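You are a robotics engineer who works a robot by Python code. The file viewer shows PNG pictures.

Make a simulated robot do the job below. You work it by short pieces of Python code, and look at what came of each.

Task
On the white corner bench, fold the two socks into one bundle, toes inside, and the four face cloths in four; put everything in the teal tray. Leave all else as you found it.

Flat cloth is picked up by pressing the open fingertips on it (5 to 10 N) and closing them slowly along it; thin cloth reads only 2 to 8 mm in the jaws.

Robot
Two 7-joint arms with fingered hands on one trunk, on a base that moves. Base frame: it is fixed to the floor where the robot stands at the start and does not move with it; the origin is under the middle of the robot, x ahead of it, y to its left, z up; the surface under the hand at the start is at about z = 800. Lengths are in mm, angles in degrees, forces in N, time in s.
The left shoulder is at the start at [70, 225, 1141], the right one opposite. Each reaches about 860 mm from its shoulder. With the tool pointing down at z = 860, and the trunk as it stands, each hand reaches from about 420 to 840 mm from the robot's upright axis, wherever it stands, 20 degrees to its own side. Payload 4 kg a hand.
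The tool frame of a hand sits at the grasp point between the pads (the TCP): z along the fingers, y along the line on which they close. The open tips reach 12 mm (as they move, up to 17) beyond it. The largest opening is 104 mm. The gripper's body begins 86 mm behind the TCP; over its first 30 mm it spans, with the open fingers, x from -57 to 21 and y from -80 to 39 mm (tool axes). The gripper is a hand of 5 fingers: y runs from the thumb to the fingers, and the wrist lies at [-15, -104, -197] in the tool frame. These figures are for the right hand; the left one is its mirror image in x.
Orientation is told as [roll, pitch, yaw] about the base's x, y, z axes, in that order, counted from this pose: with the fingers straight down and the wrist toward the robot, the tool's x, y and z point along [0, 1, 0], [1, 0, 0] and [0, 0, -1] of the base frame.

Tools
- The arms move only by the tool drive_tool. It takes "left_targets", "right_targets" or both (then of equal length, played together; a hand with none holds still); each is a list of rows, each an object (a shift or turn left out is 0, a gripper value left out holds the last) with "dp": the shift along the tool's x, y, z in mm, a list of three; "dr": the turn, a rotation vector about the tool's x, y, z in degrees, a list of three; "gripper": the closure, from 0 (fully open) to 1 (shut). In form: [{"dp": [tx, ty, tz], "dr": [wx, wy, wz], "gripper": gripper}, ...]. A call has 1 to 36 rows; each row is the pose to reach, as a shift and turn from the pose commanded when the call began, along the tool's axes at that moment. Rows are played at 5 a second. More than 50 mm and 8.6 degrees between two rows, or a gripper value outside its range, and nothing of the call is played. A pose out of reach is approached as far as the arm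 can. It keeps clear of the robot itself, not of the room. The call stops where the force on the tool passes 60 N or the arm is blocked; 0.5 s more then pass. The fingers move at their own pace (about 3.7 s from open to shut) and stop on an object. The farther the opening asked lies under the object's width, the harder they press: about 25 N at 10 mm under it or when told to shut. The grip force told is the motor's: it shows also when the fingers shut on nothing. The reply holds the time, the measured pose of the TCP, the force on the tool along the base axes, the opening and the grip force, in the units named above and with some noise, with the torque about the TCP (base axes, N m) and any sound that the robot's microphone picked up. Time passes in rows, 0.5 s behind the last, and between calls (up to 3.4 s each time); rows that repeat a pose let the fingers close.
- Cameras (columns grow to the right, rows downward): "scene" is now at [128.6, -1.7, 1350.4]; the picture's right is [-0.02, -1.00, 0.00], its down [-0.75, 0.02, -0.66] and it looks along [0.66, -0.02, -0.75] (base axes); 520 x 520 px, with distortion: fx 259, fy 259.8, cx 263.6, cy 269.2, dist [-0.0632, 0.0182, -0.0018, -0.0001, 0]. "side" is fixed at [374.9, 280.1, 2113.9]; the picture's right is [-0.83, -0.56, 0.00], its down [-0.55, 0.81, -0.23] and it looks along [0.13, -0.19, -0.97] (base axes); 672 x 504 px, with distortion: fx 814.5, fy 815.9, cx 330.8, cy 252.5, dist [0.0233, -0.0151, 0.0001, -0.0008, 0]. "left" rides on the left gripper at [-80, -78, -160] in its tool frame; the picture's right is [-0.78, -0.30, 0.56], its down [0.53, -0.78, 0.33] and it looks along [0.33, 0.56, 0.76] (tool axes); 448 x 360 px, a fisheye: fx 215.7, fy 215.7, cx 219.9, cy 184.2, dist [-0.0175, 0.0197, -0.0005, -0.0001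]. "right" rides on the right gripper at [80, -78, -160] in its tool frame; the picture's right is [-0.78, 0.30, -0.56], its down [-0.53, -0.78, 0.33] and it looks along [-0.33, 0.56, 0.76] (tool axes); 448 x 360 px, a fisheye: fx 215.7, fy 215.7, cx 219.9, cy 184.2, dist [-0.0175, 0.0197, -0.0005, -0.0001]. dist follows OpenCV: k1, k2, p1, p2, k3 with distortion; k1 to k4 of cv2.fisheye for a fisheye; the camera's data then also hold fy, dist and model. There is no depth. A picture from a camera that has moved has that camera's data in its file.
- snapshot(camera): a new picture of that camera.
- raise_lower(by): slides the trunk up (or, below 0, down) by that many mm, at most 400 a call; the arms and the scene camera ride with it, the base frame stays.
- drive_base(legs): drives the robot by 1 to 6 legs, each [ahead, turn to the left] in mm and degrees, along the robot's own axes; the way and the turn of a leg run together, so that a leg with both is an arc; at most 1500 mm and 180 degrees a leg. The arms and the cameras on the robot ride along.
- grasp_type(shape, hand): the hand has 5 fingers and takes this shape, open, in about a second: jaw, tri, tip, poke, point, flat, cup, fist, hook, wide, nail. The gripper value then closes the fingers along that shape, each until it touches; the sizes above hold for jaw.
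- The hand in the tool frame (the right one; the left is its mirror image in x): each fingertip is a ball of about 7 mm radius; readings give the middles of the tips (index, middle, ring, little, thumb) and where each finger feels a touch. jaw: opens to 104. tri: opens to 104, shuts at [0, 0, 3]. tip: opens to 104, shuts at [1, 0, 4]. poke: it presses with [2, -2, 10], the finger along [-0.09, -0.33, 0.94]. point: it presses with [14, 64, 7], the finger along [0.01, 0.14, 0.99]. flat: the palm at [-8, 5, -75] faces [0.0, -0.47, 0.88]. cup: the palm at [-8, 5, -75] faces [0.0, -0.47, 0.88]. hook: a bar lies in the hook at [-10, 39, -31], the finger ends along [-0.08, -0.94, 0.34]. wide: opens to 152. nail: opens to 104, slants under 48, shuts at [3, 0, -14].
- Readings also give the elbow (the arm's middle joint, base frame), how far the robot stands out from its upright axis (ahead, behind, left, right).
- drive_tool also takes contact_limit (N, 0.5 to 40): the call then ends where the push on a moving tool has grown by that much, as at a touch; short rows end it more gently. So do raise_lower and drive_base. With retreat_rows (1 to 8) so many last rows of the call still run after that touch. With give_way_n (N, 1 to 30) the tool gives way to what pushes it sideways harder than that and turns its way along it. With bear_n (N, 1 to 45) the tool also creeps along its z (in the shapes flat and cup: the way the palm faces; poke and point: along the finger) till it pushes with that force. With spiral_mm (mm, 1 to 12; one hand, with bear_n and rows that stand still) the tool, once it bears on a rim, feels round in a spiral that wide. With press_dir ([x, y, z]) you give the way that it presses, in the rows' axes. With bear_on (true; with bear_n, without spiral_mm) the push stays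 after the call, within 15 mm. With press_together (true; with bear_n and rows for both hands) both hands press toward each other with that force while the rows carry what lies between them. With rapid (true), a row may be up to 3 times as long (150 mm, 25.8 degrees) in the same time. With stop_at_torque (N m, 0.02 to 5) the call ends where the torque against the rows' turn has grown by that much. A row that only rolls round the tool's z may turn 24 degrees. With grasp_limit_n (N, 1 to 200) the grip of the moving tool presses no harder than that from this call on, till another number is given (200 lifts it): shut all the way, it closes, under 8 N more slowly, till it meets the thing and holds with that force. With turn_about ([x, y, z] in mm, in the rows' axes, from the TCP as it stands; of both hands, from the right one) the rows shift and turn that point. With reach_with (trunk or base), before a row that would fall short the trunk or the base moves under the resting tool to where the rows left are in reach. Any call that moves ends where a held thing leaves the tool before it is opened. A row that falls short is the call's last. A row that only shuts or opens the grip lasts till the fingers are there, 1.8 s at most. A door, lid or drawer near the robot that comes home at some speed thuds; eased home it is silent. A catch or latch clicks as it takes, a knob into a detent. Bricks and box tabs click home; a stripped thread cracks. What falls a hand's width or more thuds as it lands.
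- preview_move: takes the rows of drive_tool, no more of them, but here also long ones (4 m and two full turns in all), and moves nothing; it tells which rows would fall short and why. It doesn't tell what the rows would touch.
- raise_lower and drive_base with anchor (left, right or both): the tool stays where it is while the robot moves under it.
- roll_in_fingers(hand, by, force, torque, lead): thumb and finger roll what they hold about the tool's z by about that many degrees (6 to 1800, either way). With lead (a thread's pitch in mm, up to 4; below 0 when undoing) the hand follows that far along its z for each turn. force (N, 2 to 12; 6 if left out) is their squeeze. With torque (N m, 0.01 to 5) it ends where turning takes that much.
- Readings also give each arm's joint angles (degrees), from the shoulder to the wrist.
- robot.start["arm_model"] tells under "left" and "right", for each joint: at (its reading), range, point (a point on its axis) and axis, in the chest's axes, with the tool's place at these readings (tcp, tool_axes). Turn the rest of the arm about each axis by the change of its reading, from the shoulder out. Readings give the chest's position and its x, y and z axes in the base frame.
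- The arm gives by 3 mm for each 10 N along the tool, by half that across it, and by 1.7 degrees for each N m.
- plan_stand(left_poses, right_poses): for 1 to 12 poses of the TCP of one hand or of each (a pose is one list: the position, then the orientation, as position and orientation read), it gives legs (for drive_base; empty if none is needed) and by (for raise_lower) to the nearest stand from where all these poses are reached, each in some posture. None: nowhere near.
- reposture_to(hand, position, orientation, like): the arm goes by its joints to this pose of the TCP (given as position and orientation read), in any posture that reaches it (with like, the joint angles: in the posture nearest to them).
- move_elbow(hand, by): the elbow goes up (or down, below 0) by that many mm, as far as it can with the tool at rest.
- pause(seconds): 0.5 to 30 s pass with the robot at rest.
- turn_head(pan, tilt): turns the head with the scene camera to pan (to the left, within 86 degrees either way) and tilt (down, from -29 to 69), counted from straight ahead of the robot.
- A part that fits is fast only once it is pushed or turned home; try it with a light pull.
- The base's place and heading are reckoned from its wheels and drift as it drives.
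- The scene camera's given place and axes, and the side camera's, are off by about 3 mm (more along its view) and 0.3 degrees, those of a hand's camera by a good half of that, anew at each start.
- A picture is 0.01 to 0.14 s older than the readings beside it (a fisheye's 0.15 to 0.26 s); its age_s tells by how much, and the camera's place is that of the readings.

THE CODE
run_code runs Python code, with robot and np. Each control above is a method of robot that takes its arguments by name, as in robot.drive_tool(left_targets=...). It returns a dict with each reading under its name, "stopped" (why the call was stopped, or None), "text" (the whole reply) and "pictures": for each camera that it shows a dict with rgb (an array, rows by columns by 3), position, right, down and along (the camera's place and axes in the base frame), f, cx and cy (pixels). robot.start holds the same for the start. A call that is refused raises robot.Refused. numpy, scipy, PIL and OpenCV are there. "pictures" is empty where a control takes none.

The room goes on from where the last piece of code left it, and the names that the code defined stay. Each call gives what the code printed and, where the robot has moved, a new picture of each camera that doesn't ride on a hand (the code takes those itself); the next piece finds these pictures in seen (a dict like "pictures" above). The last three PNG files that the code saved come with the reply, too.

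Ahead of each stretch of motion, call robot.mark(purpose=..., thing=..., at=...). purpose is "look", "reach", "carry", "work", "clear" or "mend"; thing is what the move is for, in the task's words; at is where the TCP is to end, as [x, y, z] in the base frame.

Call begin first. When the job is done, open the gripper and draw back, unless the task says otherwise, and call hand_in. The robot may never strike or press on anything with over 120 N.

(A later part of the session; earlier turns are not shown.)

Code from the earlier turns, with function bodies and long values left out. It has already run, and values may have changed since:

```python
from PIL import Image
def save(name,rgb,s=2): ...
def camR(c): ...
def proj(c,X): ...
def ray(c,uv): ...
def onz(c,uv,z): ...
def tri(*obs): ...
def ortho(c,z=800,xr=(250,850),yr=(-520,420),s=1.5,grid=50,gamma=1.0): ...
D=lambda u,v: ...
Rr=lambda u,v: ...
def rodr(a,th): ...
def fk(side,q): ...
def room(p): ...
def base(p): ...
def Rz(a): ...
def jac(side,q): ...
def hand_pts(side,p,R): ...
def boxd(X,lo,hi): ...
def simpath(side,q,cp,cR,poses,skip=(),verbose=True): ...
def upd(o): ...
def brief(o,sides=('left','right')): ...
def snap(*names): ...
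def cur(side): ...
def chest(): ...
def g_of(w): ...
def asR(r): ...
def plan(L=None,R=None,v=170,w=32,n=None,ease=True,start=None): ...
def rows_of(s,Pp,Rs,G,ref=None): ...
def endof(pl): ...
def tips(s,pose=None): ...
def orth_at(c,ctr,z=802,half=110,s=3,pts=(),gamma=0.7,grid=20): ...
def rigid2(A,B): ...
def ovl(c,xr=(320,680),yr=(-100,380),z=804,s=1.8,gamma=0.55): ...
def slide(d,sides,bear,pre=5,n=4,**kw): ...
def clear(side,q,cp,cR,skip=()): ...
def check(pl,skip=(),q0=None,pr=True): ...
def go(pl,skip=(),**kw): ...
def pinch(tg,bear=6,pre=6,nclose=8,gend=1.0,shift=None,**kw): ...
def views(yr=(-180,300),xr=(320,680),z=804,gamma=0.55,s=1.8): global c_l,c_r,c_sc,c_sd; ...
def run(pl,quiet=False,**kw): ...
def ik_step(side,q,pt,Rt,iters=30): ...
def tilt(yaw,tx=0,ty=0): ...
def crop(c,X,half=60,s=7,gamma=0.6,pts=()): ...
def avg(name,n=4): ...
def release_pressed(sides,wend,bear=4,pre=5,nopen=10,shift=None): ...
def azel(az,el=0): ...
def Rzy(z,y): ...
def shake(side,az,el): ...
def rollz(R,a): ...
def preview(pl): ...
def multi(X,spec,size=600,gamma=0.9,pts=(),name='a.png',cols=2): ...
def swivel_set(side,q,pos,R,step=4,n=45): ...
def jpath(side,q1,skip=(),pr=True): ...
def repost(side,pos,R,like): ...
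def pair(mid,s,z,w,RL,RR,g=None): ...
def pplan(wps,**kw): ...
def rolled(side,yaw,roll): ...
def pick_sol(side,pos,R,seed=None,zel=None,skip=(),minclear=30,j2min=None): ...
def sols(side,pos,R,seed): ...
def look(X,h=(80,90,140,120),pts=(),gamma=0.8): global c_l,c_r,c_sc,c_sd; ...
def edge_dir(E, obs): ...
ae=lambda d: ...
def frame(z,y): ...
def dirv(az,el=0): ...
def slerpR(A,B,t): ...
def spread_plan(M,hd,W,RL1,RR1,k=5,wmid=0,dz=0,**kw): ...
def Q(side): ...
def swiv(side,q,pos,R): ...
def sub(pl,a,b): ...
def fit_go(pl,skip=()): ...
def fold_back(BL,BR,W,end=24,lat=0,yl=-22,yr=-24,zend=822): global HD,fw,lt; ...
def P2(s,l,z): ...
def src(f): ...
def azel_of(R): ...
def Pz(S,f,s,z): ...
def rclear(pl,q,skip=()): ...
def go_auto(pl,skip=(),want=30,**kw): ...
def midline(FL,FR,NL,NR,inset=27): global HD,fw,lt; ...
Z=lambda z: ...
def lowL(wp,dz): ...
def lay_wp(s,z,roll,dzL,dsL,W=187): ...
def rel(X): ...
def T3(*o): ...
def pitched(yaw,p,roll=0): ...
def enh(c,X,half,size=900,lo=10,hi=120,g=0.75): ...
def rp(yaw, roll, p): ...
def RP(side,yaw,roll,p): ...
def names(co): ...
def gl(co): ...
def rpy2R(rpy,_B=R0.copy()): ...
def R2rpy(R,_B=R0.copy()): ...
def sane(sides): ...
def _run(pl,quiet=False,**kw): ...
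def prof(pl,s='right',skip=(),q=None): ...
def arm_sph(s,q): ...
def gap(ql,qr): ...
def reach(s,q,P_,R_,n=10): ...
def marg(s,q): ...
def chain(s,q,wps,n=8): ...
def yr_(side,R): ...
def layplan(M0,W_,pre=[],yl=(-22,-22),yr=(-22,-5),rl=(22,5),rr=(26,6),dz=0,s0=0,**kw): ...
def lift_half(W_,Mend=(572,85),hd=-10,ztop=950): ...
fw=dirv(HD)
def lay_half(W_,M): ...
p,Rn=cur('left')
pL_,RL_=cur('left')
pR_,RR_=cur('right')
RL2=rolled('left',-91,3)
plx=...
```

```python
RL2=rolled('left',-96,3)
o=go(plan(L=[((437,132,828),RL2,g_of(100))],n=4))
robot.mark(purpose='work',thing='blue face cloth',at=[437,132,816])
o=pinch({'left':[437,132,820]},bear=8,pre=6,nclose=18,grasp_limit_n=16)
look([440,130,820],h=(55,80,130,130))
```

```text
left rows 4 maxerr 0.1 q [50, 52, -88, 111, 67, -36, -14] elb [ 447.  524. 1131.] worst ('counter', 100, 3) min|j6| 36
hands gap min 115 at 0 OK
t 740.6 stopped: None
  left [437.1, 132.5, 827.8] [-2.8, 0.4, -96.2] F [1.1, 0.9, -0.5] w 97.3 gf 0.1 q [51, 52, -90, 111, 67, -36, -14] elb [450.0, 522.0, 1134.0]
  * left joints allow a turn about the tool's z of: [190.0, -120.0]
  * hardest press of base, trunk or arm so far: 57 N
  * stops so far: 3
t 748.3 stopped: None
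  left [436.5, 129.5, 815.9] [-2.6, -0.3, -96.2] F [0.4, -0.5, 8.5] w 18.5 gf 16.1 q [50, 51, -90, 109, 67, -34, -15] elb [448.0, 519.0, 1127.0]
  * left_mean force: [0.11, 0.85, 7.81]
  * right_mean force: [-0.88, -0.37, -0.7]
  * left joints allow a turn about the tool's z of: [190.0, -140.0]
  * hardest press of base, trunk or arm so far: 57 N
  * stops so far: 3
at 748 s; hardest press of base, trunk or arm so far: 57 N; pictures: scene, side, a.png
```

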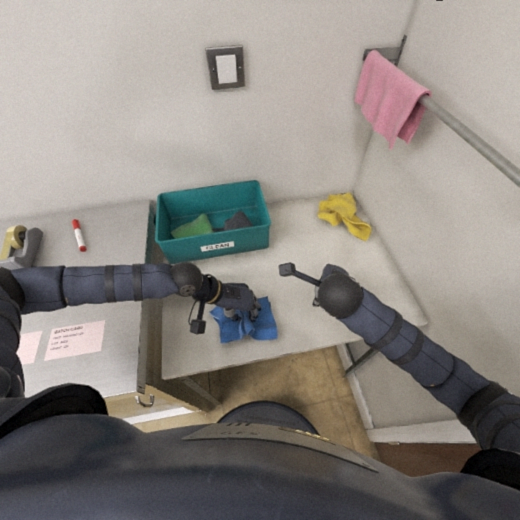

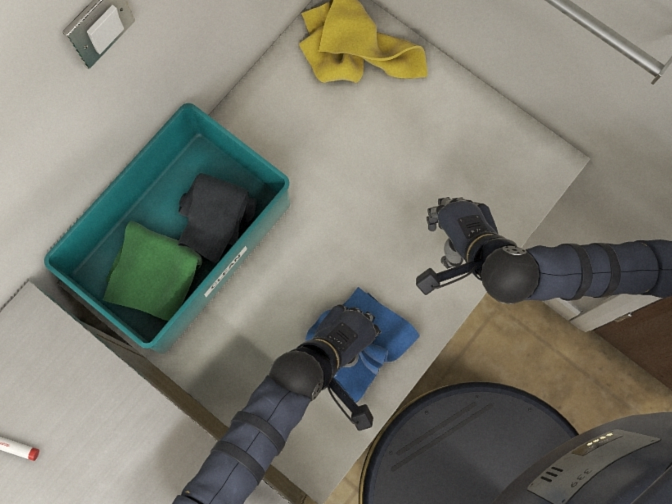

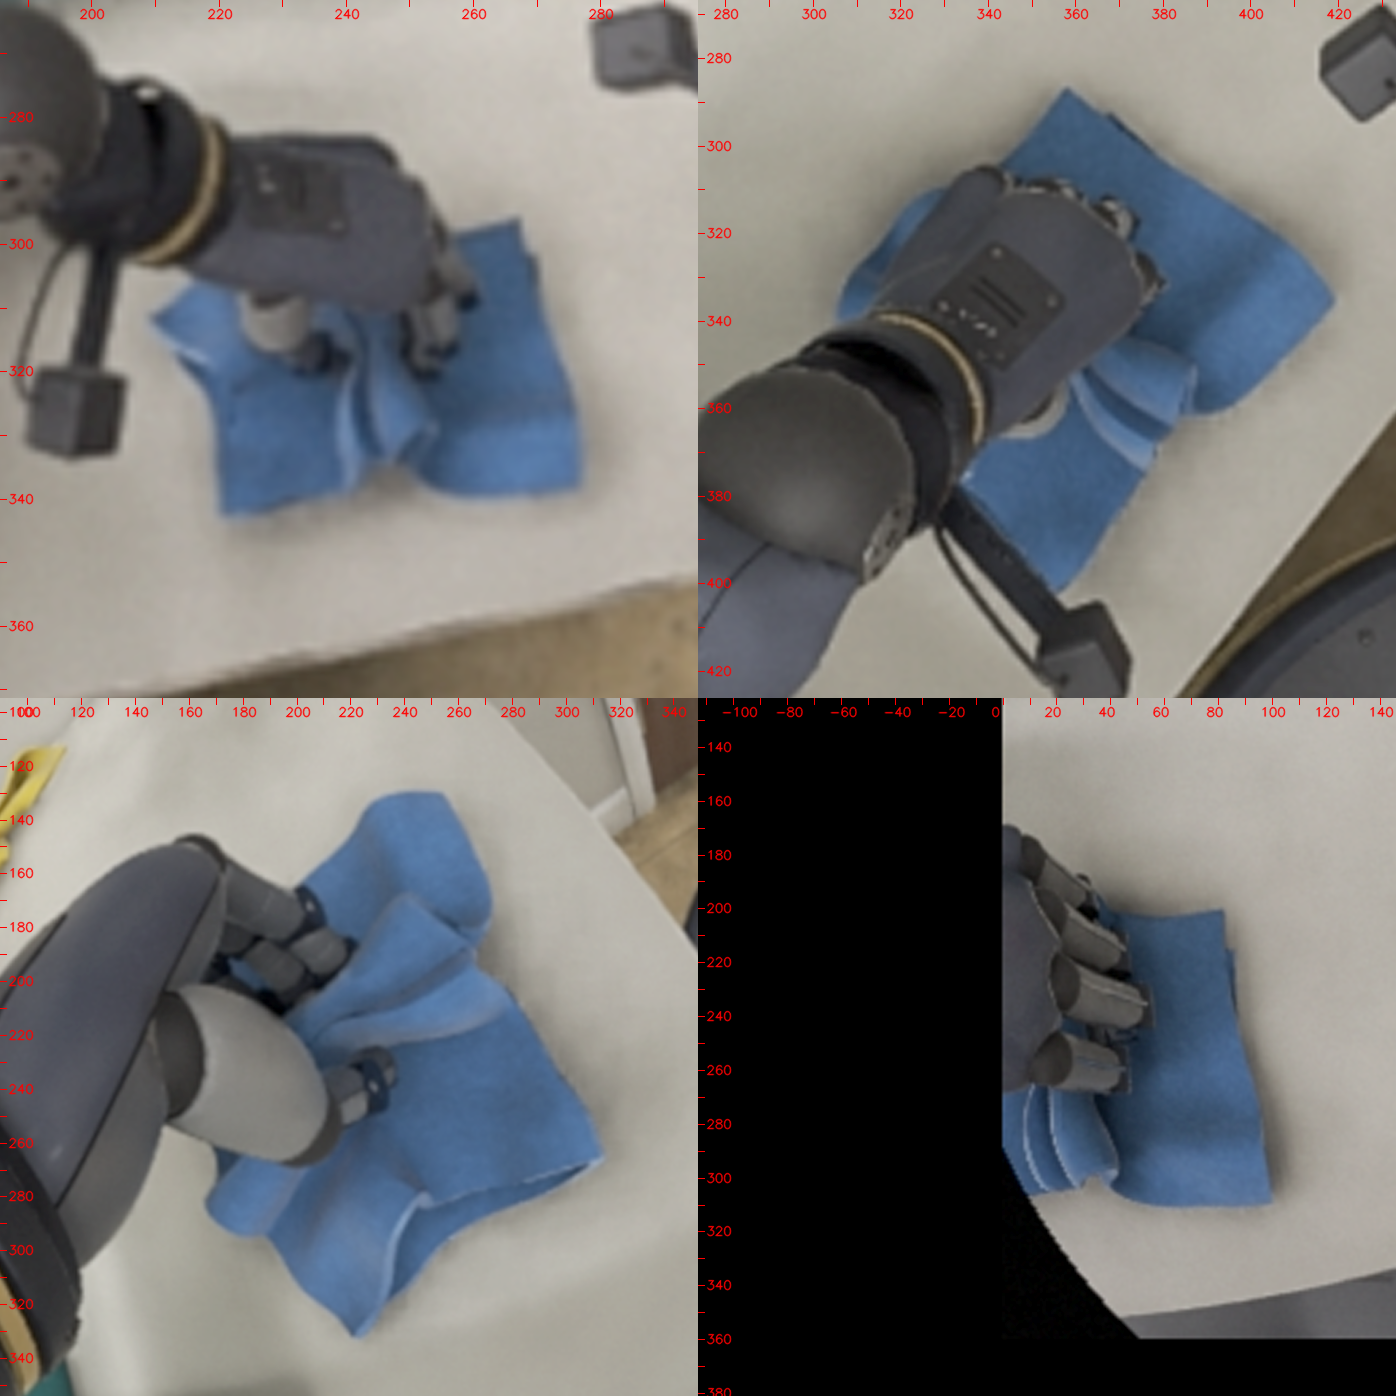

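```python
YT=-95
RRy=RP('right',-35,-10,15)
Lw=[((440,131,880),rolled('left',-96,3),1.0),((490,148,965),pitched(YT,4,0),1.0),((580,180,1015),pitched(YT,16,2),1.0),((682,228,1042),pitched(YT,28,3),1.0),((748,255,1030),pitched(YT,36,3),1.0),((760,268,965),pitched(YT,38,3),1.0)]
p,Rn=cur('right'); PY=np.array([575,-262,893.])
Rw=[(p+(PY-p)*f+Z(12*np.sin(np.pi*f)),slerpR(Rn,RRy,f),g_of(42-22*f)) for f in (0.08,0.25,0.45,0.68,0.87,1)]
plx=plan(L=Lw,R=Rw,v=125); r=check(plx); q=prof(plx)
c_sd=avg('side')
Image.fromarray(ortho(c_sd,z=810,xr=(560,860),yr=(-430,-180),s=3.2,gamma=0.9)).save('a.png')
```

```text
left rows 23 maxerr 0.1 q [80, 36, -87, 53, 83, -81, -53] elb [ 516.  416. 1226.] worst ('trayL', 60, 22) min|j6| 35
right rows 23 maxerr 0.2 q [44, 24, -56, 81, -1, -71, 60] elb [ 163. -245. 1060.] worst ('wallR', 17, 15) min|j6| 71
hands gap min 83 at 5 OK
[('wallR', 43), ('wallR', 43), ('wallR', 42), ('wallR', 40), ('wallR', 38), ('wallR', 36), ('wallR', 33), ('wallR', 31), ('wallR', 29), ('wallR', 27), ('wallR', 25), ('wallR', 23), ('wallR', 21), ('wallR', 20), ('wallR', 19), ('wallR', 18), ('wallR', 17), ('wallR', 17), ('wallR', 17), ('wallR', 18), ('wallR', 19), ('wallR', 20), ('wallR', 21), ('wallR', 21)]
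at 748 s; hardest press of base, trunk or arm so far: 57 N; pictures: a.png
```

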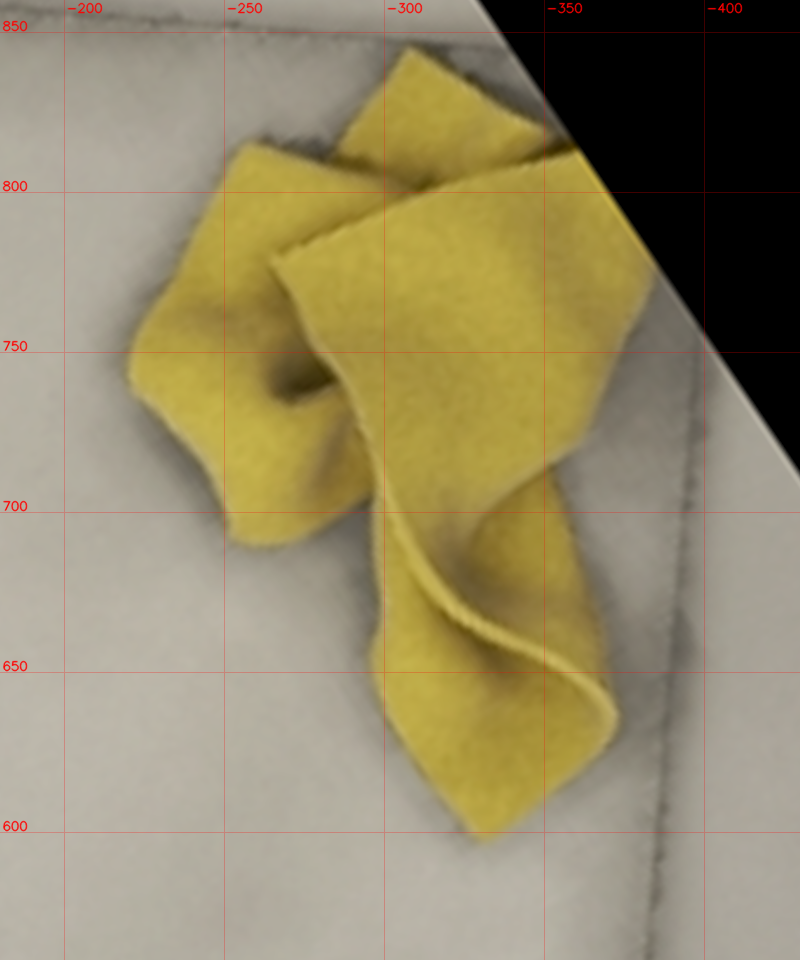

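```python
import inspect
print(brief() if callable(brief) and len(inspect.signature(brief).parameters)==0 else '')
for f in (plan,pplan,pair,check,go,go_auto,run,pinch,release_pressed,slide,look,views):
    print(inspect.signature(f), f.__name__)
print(Lw); print(Rw)
print(cur('left')); print(cur('right'))
```

```text
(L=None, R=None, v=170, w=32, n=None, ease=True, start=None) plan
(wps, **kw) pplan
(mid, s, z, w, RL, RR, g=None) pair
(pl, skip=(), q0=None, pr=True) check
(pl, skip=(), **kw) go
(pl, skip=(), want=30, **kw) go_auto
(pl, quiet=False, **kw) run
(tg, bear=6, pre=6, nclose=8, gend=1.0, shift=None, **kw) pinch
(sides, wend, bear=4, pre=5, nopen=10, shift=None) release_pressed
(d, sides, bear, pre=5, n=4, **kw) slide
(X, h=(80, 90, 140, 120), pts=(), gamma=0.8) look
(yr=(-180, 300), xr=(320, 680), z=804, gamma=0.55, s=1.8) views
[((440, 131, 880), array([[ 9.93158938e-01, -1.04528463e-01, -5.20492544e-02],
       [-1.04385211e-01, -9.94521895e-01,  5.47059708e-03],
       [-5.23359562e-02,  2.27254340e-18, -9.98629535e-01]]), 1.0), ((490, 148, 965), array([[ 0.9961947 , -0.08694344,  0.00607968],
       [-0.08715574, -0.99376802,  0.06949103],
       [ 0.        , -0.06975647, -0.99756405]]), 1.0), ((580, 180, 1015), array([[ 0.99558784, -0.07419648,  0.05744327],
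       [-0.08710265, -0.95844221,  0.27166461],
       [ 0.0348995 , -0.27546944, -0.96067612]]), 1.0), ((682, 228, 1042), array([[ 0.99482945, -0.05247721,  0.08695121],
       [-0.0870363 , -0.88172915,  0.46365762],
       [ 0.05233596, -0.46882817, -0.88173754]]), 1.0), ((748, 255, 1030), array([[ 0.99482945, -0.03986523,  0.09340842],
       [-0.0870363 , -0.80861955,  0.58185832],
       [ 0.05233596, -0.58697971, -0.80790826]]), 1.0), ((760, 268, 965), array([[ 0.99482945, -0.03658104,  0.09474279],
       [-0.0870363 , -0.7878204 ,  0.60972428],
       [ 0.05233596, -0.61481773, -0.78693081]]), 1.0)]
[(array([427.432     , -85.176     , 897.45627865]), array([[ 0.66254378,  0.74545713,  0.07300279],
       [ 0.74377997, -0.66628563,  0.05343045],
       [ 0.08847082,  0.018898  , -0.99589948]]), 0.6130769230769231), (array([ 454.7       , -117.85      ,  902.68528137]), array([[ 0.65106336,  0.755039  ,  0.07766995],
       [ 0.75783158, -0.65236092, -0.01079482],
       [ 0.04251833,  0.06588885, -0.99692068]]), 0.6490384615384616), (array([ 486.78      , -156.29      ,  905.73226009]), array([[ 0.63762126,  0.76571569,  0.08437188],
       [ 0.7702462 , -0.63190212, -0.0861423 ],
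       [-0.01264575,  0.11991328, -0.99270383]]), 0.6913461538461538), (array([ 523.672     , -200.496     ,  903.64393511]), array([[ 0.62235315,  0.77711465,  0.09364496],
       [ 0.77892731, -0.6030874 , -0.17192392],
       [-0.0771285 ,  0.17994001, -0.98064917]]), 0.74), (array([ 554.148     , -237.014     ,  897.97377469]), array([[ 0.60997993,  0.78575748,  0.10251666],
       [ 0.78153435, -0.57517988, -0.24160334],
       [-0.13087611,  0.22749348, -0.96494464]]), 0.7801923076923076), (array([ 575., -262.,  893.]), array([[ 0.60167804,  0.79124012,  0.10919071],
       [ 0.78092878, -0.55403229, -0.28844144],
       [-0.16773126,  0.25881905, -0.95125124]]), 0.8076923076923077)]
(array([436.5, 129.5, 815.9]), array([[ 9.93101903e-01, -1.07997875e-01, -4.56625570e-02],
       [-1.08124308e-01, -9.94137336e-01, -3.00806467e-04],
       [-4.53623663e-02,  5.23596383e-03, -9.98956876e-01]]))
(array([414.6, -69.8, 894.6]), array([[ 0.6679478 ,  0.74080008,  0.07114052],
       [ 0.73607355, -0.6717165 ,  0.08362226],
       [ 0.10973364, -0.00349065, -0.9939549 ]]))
at 748 s; hardest press of base, trunk or arm so far: 57 N; pictures: none, as the robot has not moved
```

```python
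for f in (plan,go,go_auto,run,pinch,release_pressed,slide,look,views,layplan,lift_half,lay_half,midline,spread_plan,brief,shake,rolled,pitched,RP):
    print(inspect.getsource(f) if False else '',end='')
robot.mark(purpose='carry',thing='blue face cloth',at=[760,268,965])
r=go(plx)
look((760,240,900))
```

```text
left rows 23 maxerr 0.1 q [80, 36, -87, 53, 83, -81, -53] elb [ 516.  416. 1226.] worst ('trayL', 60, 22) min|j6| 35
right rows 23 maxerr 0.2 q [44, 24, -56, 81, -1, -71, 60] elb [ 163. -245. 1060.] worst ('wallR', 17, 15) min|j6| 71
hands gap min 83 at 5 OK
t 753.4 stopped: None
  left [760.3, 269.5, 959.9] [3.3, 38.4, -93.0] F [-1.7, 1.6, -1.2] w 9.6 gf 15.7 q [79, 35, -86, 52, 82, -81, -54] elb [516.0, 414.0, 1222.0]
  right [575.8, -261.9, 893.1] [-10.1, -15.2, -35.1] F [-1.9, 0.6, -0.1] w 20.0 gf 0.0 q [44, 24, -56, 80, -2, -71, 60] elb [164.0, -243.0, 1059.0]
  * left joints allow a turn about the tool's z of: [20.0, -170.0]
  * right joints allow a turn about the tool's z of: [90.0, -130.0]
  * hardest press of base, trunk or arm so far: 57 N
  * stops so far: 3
at 754 s; hardest press of base, trunk or arm so far: 57 N; pictures: scene, side, a.png
```

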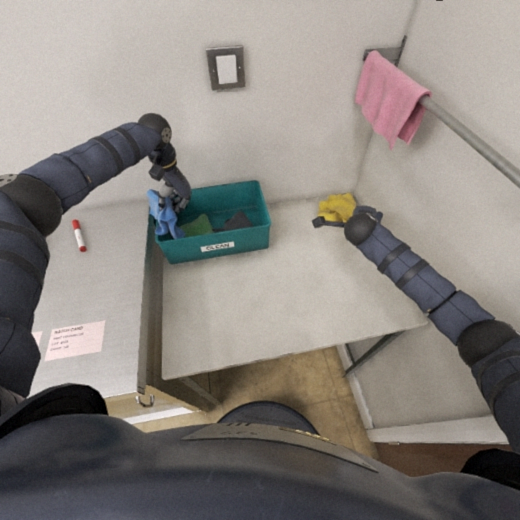

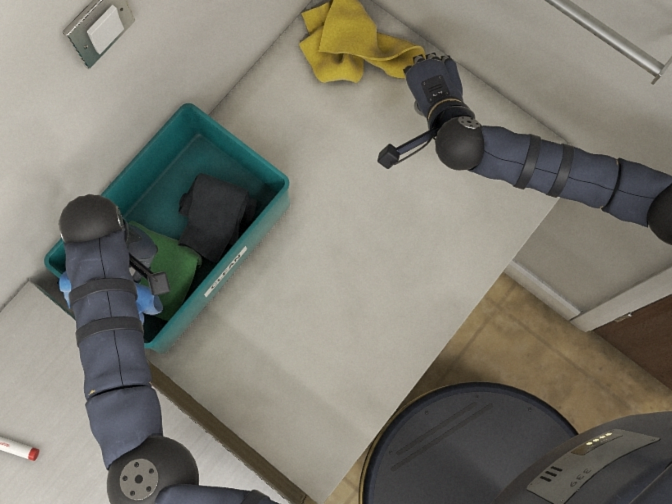

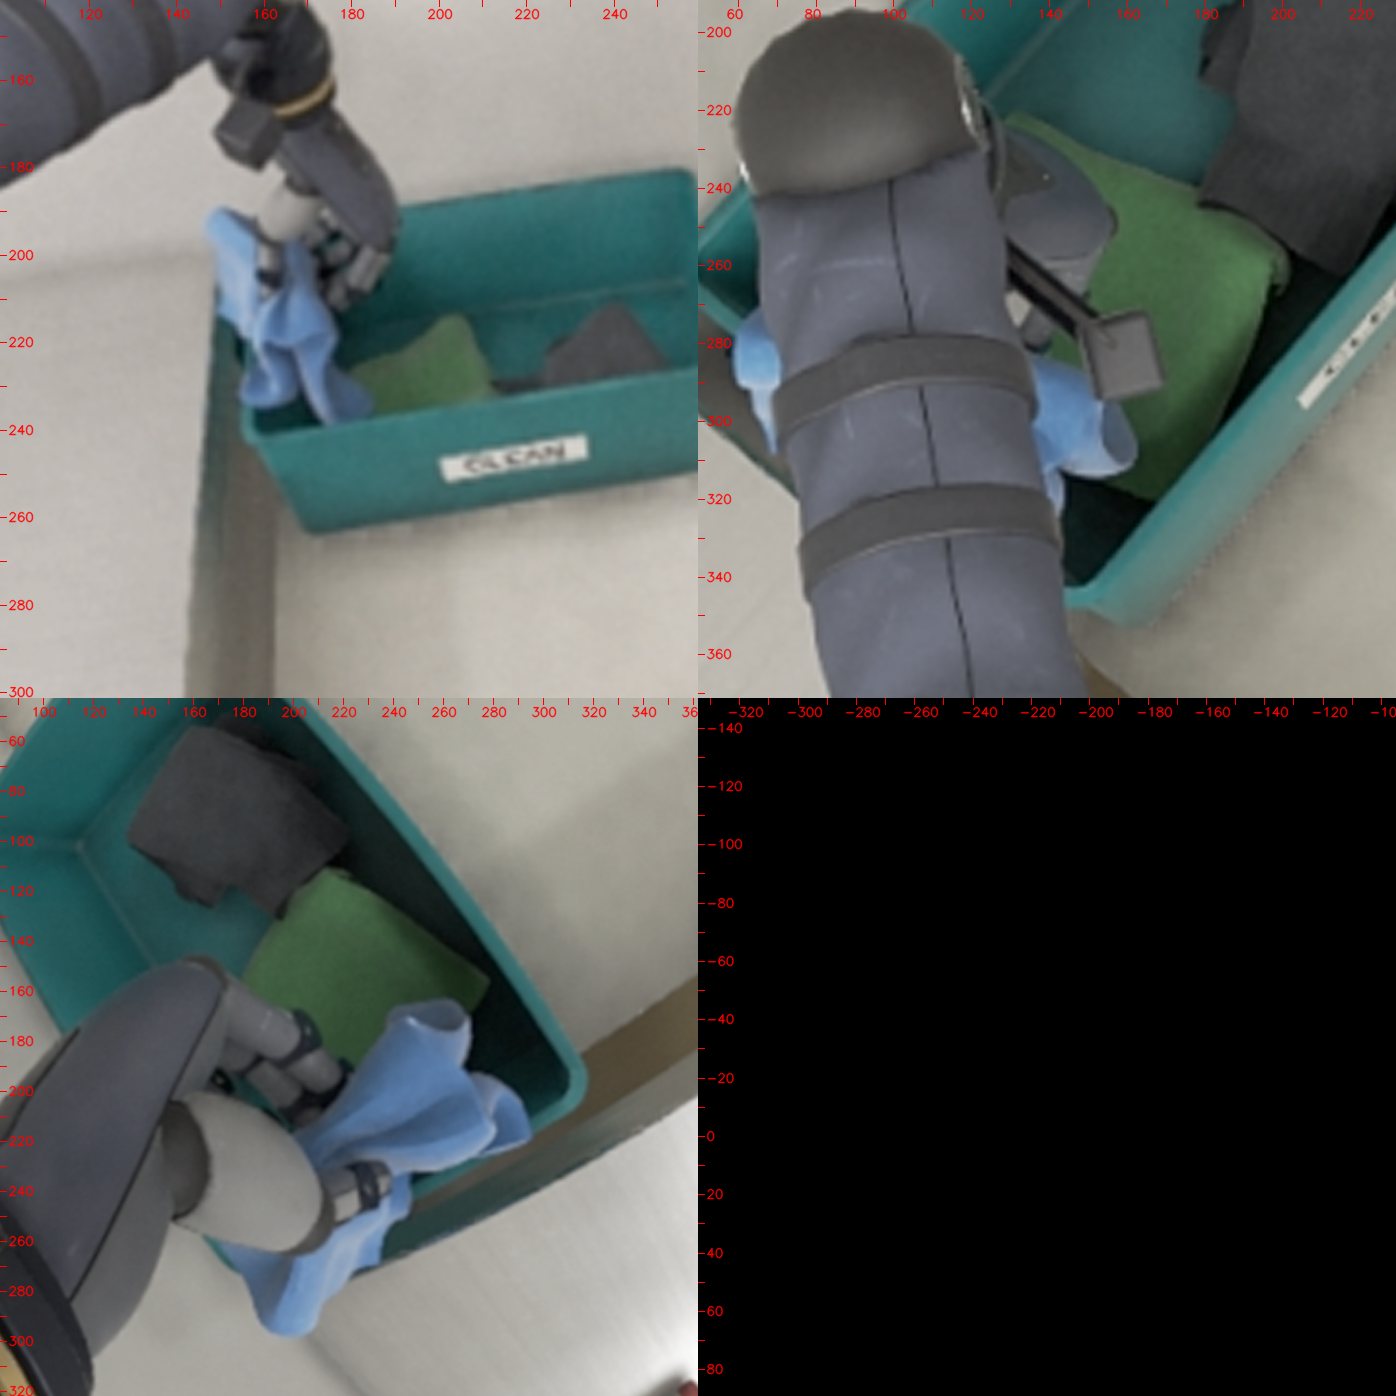

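```python
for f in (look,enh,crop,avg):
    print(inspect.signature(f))
c_l=avg('left'); c_sc=avg('scene'); c_sd=avg('side')
from PIL import Image
def big(c,box,s,g=0.8):
    im=Image.fromarray(c['rgb'].astype(np.uint8)).crop(box)
    a=(np.asarray(im.resize((int(im.width*s),int(im.height*s)),Image.LANCZOS))/255.)**g*255
    return Image.fromarray(a.astype(np.uint8))
a=big(c_l,(140,130,330,320),4.5); b=big(c_sc,(135,165,215,245),10.7)
W_=Image.new('RGB',(1720,860)); W_.paste(a,(0,0)); W_.paste(b,(860,0)); W_.save('a.png')
```

```text
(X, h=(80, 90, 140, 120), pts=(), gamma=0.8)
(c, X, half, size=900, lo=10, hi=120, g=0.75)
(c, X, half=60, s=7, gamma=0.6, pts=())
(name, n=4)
at 754 s; hardest press of base, trunk or arm so far: 57 N; pictures: a.png
```

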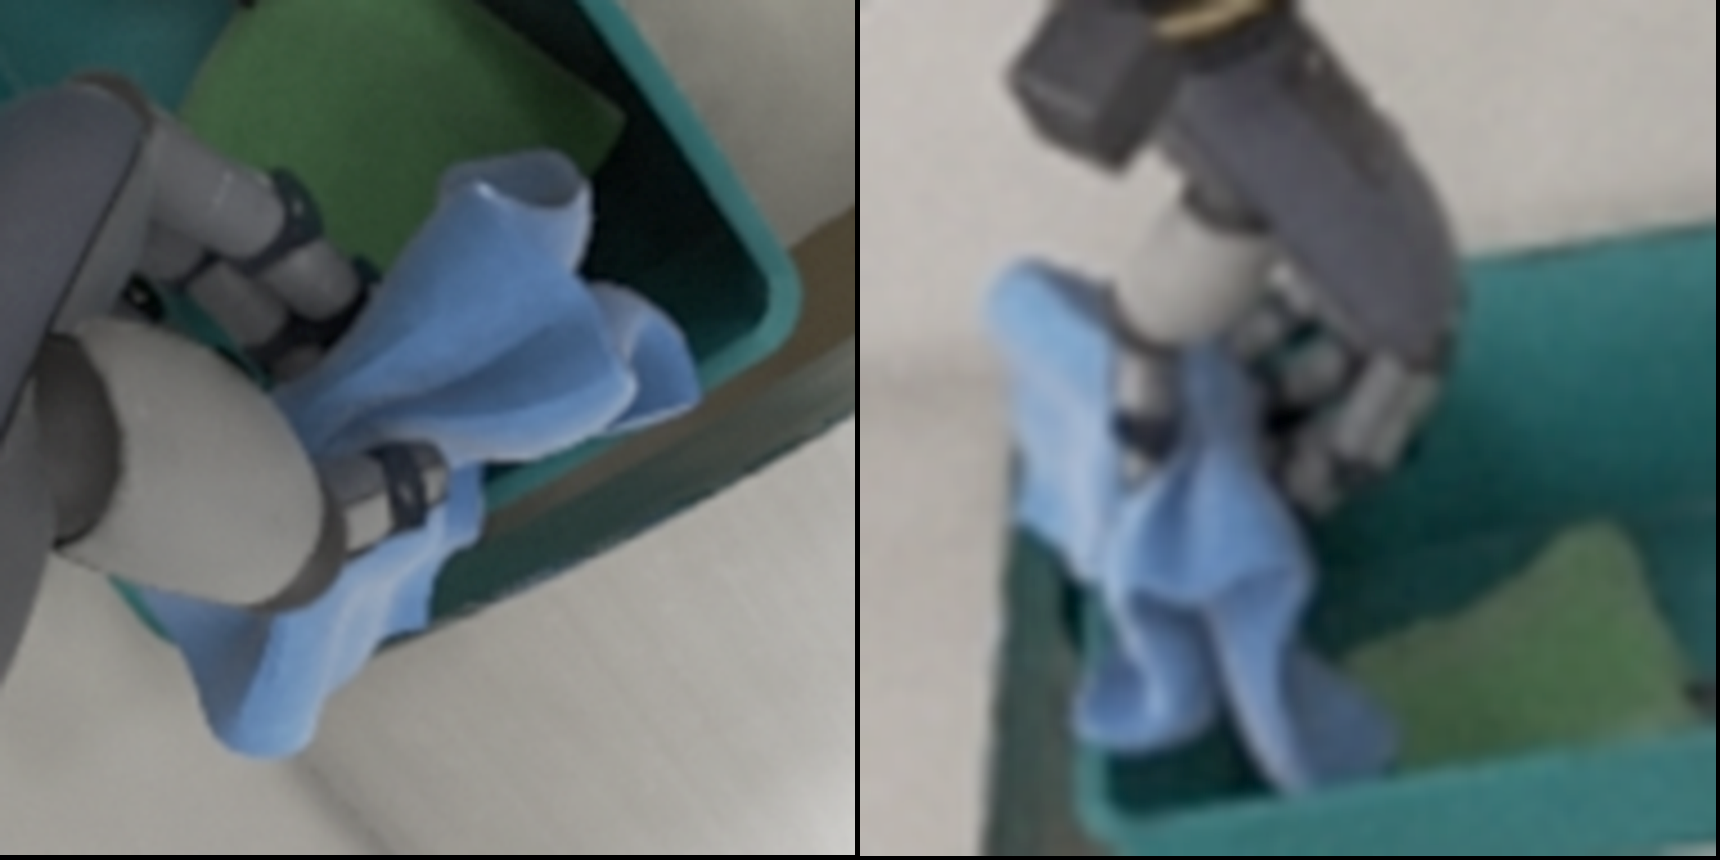

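```python
def lp(x,y): return (140+x/4.5,130+y/4.5)
def sp(x,y): return (135+(x-860)/10.7,165+y/10.7)
for nm,a,b in [('far top',lp(255,750),sp(1005,270)),('far low',lp(430,628),sp(1018,520)),('far low2',lp(480,540),sp(1090,580)),('near R corner',lp(445,185),sp(1395,740)),('near R pleat',lp(570,190),sp(1300,790)),('near L',lp(695,395),sp(1085,720)),('mid pleat',lp(630,385),sp(1130,585)),('mid pleat2',lp(575,275),sp(1305,570))]:
    X,e=tri((c_l,a),(c_sc,b)); print(nm,np.round(X),np.round(e,1))
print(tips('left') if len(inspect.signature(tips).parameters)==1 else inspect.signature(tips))
```

```text
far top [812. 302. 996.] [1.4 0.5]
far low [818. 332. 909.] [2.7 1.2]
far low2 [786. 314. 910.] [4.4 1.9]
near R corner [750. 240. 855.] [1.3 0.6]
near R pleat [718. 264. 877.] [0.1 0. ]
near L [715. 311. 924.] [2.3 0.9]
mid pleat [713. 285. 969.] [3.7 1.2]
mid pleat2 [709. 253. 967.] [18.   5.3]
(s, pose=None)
at 754 s; hardest press of base, trunk or arm so far: 57 N; pictures: none, as the robot has not moved
```

```python
PP=lambda p:pitched(-95,p,3)
Lw=[((760,305,1008),PP(38),1.0),((760,350,1022),PP(38),1.0),((760,345,990),PP(38),1.0),((760,305,955),PP(40),1.0)]
pl=plan(L=Lw,v=130)
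print(check(pl,skip=()))
```

```text
left rows 9 maxerr 0.1 q [78, 40, -87, 56, 81, -81, -54] elb [ 512.  439. 1221.] worst ('trayL', 24, 7) min|j6| 81
hands gap min 328 at 0 OK
{'ok': True, 'left': array([ 78.4346714 ,  39.68578655, -86.84928998,  55.55143429,
        80.80718642, -80.74448773, -54.33467363]), 'right': array([ 43.7,  24.1, -55.7,  80.5,  -2. , -70.6,  59.7])}
at 754 s; hardest press of base, trunk or arm so far: 57 N; pictures: none, as the robot has not moved
```

```python
robot.mark(purpose='work',thing='blue face cloth',at=[760,305,955])
r=go(pl)
look((760,290,930),h=(55,90,110,120))
```

```text
left rows 9 maxerr 0.1 q [78, 40, -87, 56, 81, -81, -54] elb [ 512.  439. 1221.] worst ('trayL', 24, 7) min|j6| 81
hands gap min 328 at 0 OK
t 756.0 stopped: None
  left [760.5, 304.8, 954.7] [4.2, 39.9, -92.1] F [-1.9, 3.2, -1.0] w 9.6 gf 16.0 q [79, 40, -88, 56, 82, -80, -54] elb [512.0, 440.0, 1224.0]
  * left joints allow a turn about the tool's z of: [30.0, -180.0]
  * hardest press of base, trunk or arm so far: 57 N
  * stops so far: 3
at 756 s; hardest press of base, trunk or arm so far: 57 N; pictures: scene, side, a.png
```

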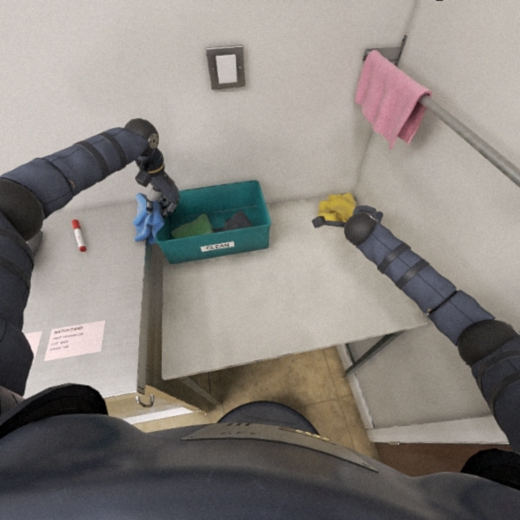

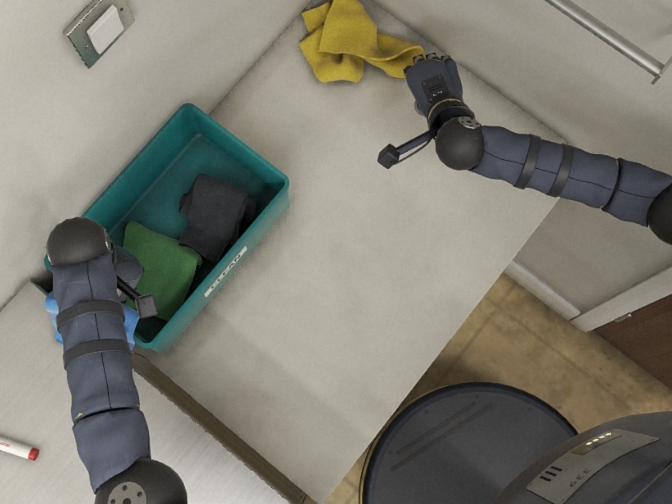

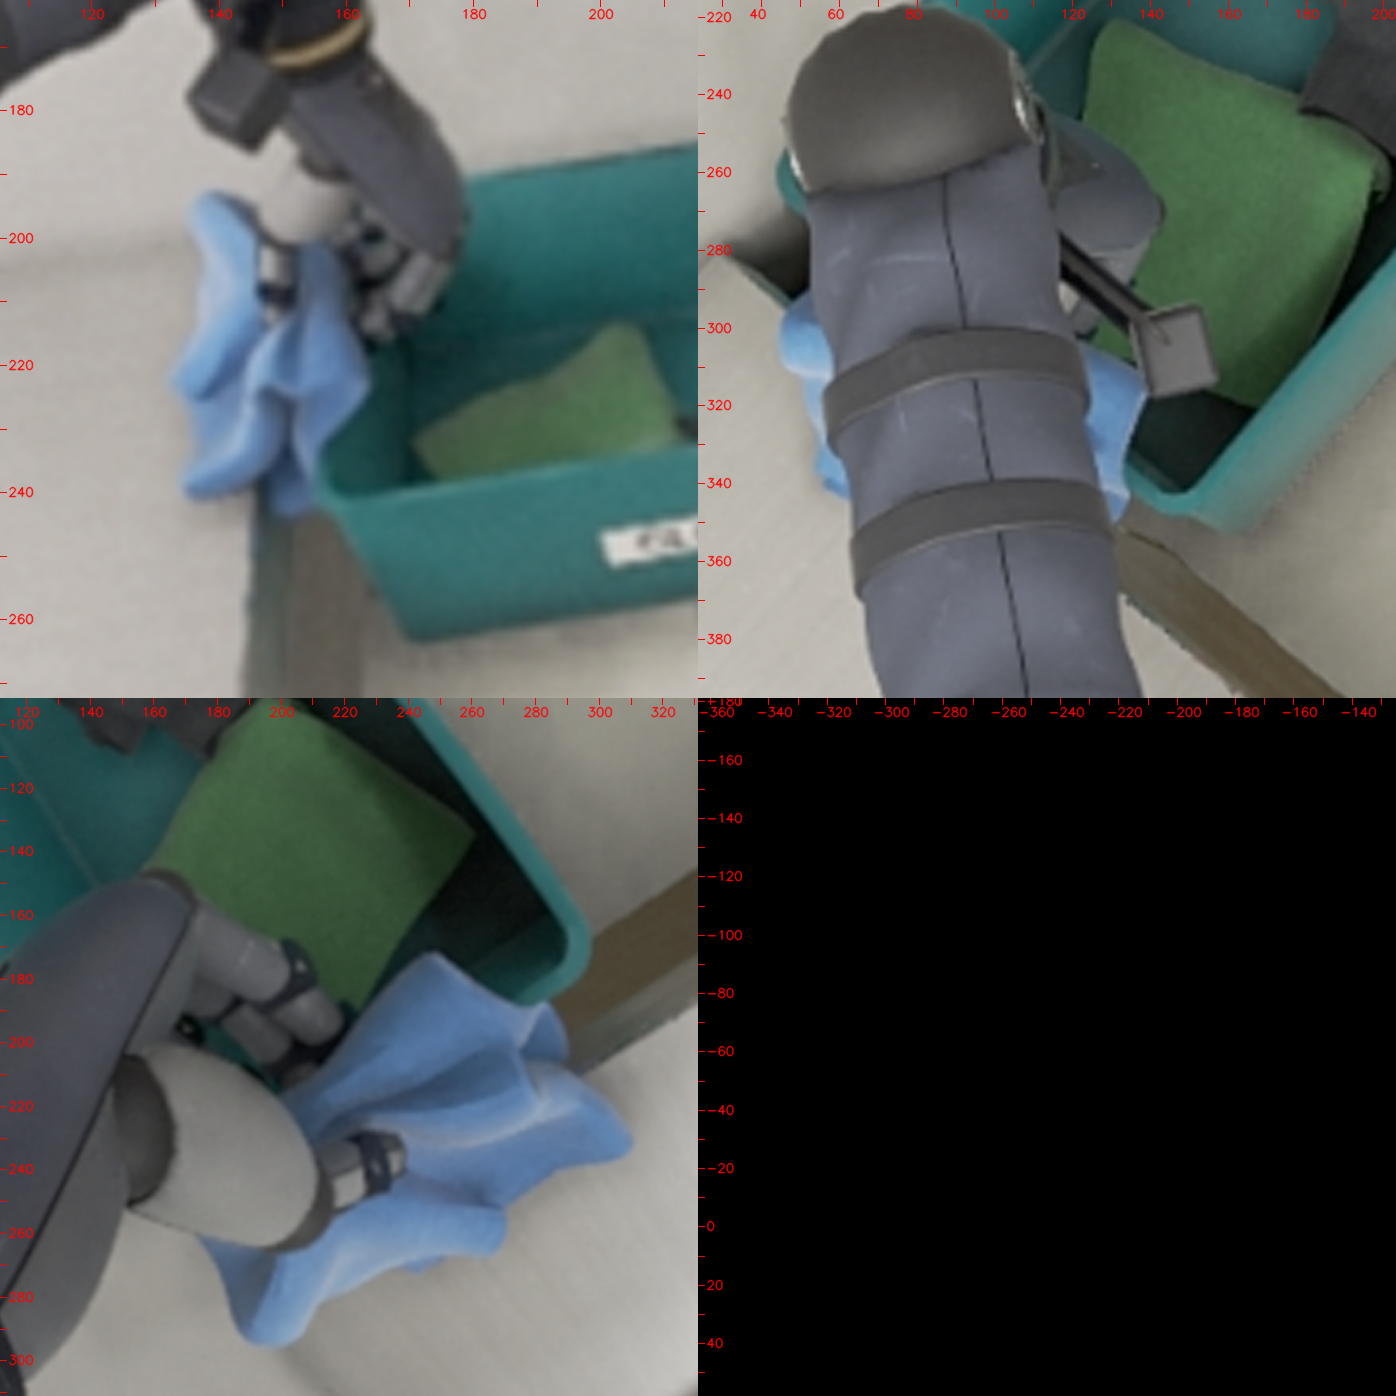

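```python
Lw=[((761,272,932),PP(40),1.0),((761,243,903),PP(36),1.0),((760,222,884),PP(30),1.0)]
pl=plan(L=Lw,v=90)
robot.mark(purpose='carry',thing='blue face cloth',at=[760,222,884])
r=go(pl,contact_limit=12)
look((760,250,880),h=(55,90,110,120))
```

```text
left rows 8 maxerr 0.1 q [72, 29, -84, 42, 86, -70, -59] elb [ 511.  380. 1183.] worst ('trayL', 26, 0) min|j6| 70
hands gap min 293 at 7 OK
t 761.3 stopped: None
  left [758.9, 222.6, 884.3] [3.2, 30.2, -93.2] F [-2.0, 2.4, -1.4] w 9.6 gf 15.7 q [72, 29, -83, 42, 85, -71, -59] elb [510.0, 381.0, 1181.0]
  * left joints allow a turn about the tool's z of: [10.0, -150.0]
  * hardest press of base, trunk or arm so far: 57 N
  * stops so far: 3
at 761 s; hardest press of base, trunk or arm so far: 57 N; pictures: scene, side, a.png
```

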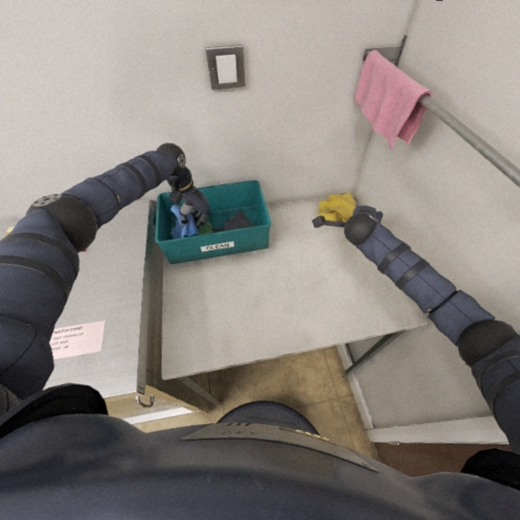

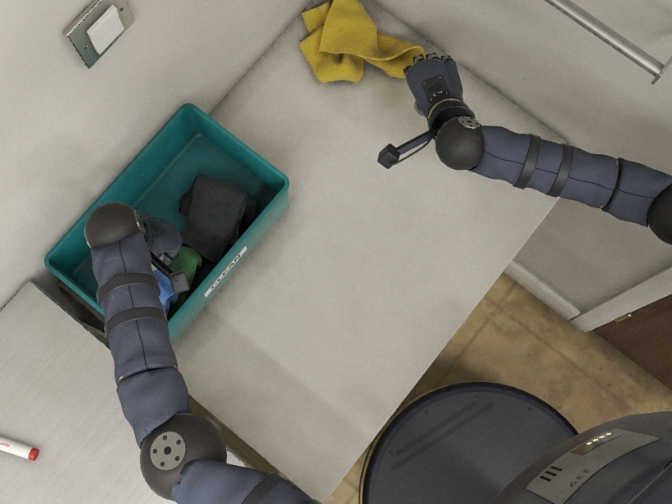

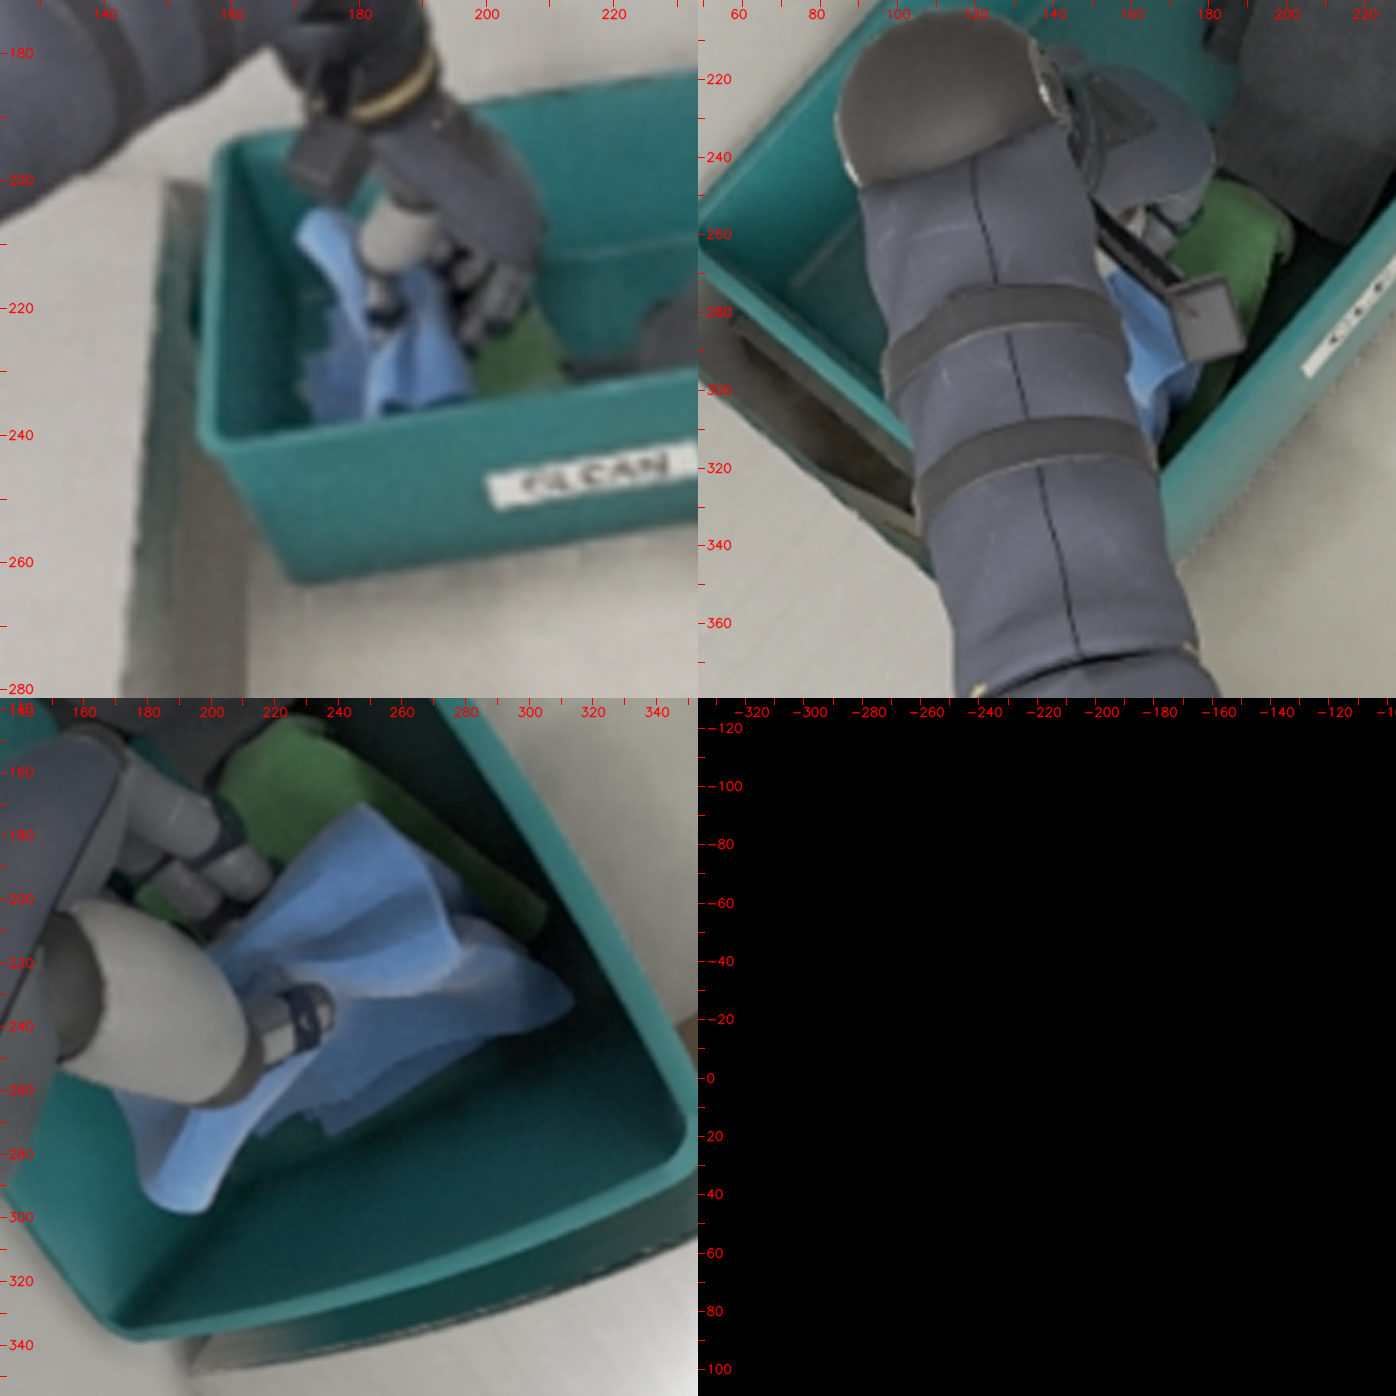

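```python
for p in [(312,233),(237,273),(215,274),(305,211)]:
    print(p,np.round(onz(c_l,p,826)))
Lw=[((759,209,875),PP(25),1.0),((758,198,866),PP(18),1.0)]
pl=plan(L=Lw,v=50)
robot.mark(purpose='carry',thing='blue face cloth',at=[758,198,866])
r=go(pl,contact_limit=8)
look((760,235,860),h=(45,90,110,120))
```

```text
(312, 233) [711. 291. 826.]
(237, 273) [818. 285. 826.]
(215, 274) [847. 272. 826.]
(305, 211) [703. 266. 826.]
left rows 5 maxerr 0.2 q [67, 29, -76, 40, 92, -65, -67] elb [ 505.  387. 1164.] worst ('trayF', 47, 3) min|j6| 65
hands gap min 293 at 0 OK
t 763.1 stopped: None
  left [758.5, 198.4, 866.1] [3.5, 17.6, -94.1] F [-2.2, 0.6, -0.5] w 9.6 gf 16.2 q [67, 30, -76, 41, 92, -65, -67] elb [504.0, 390.0, 1163.0]
  * left joints allow a turn about the tool's z of: [10.0, -160.0]
  * hardest press of base, trunk or arm so far: 57 N
  * stops so far: 3
at 763 s; hardest press of base, trunk or arm so far: 57 N; pictures: scene, side, a.png
```

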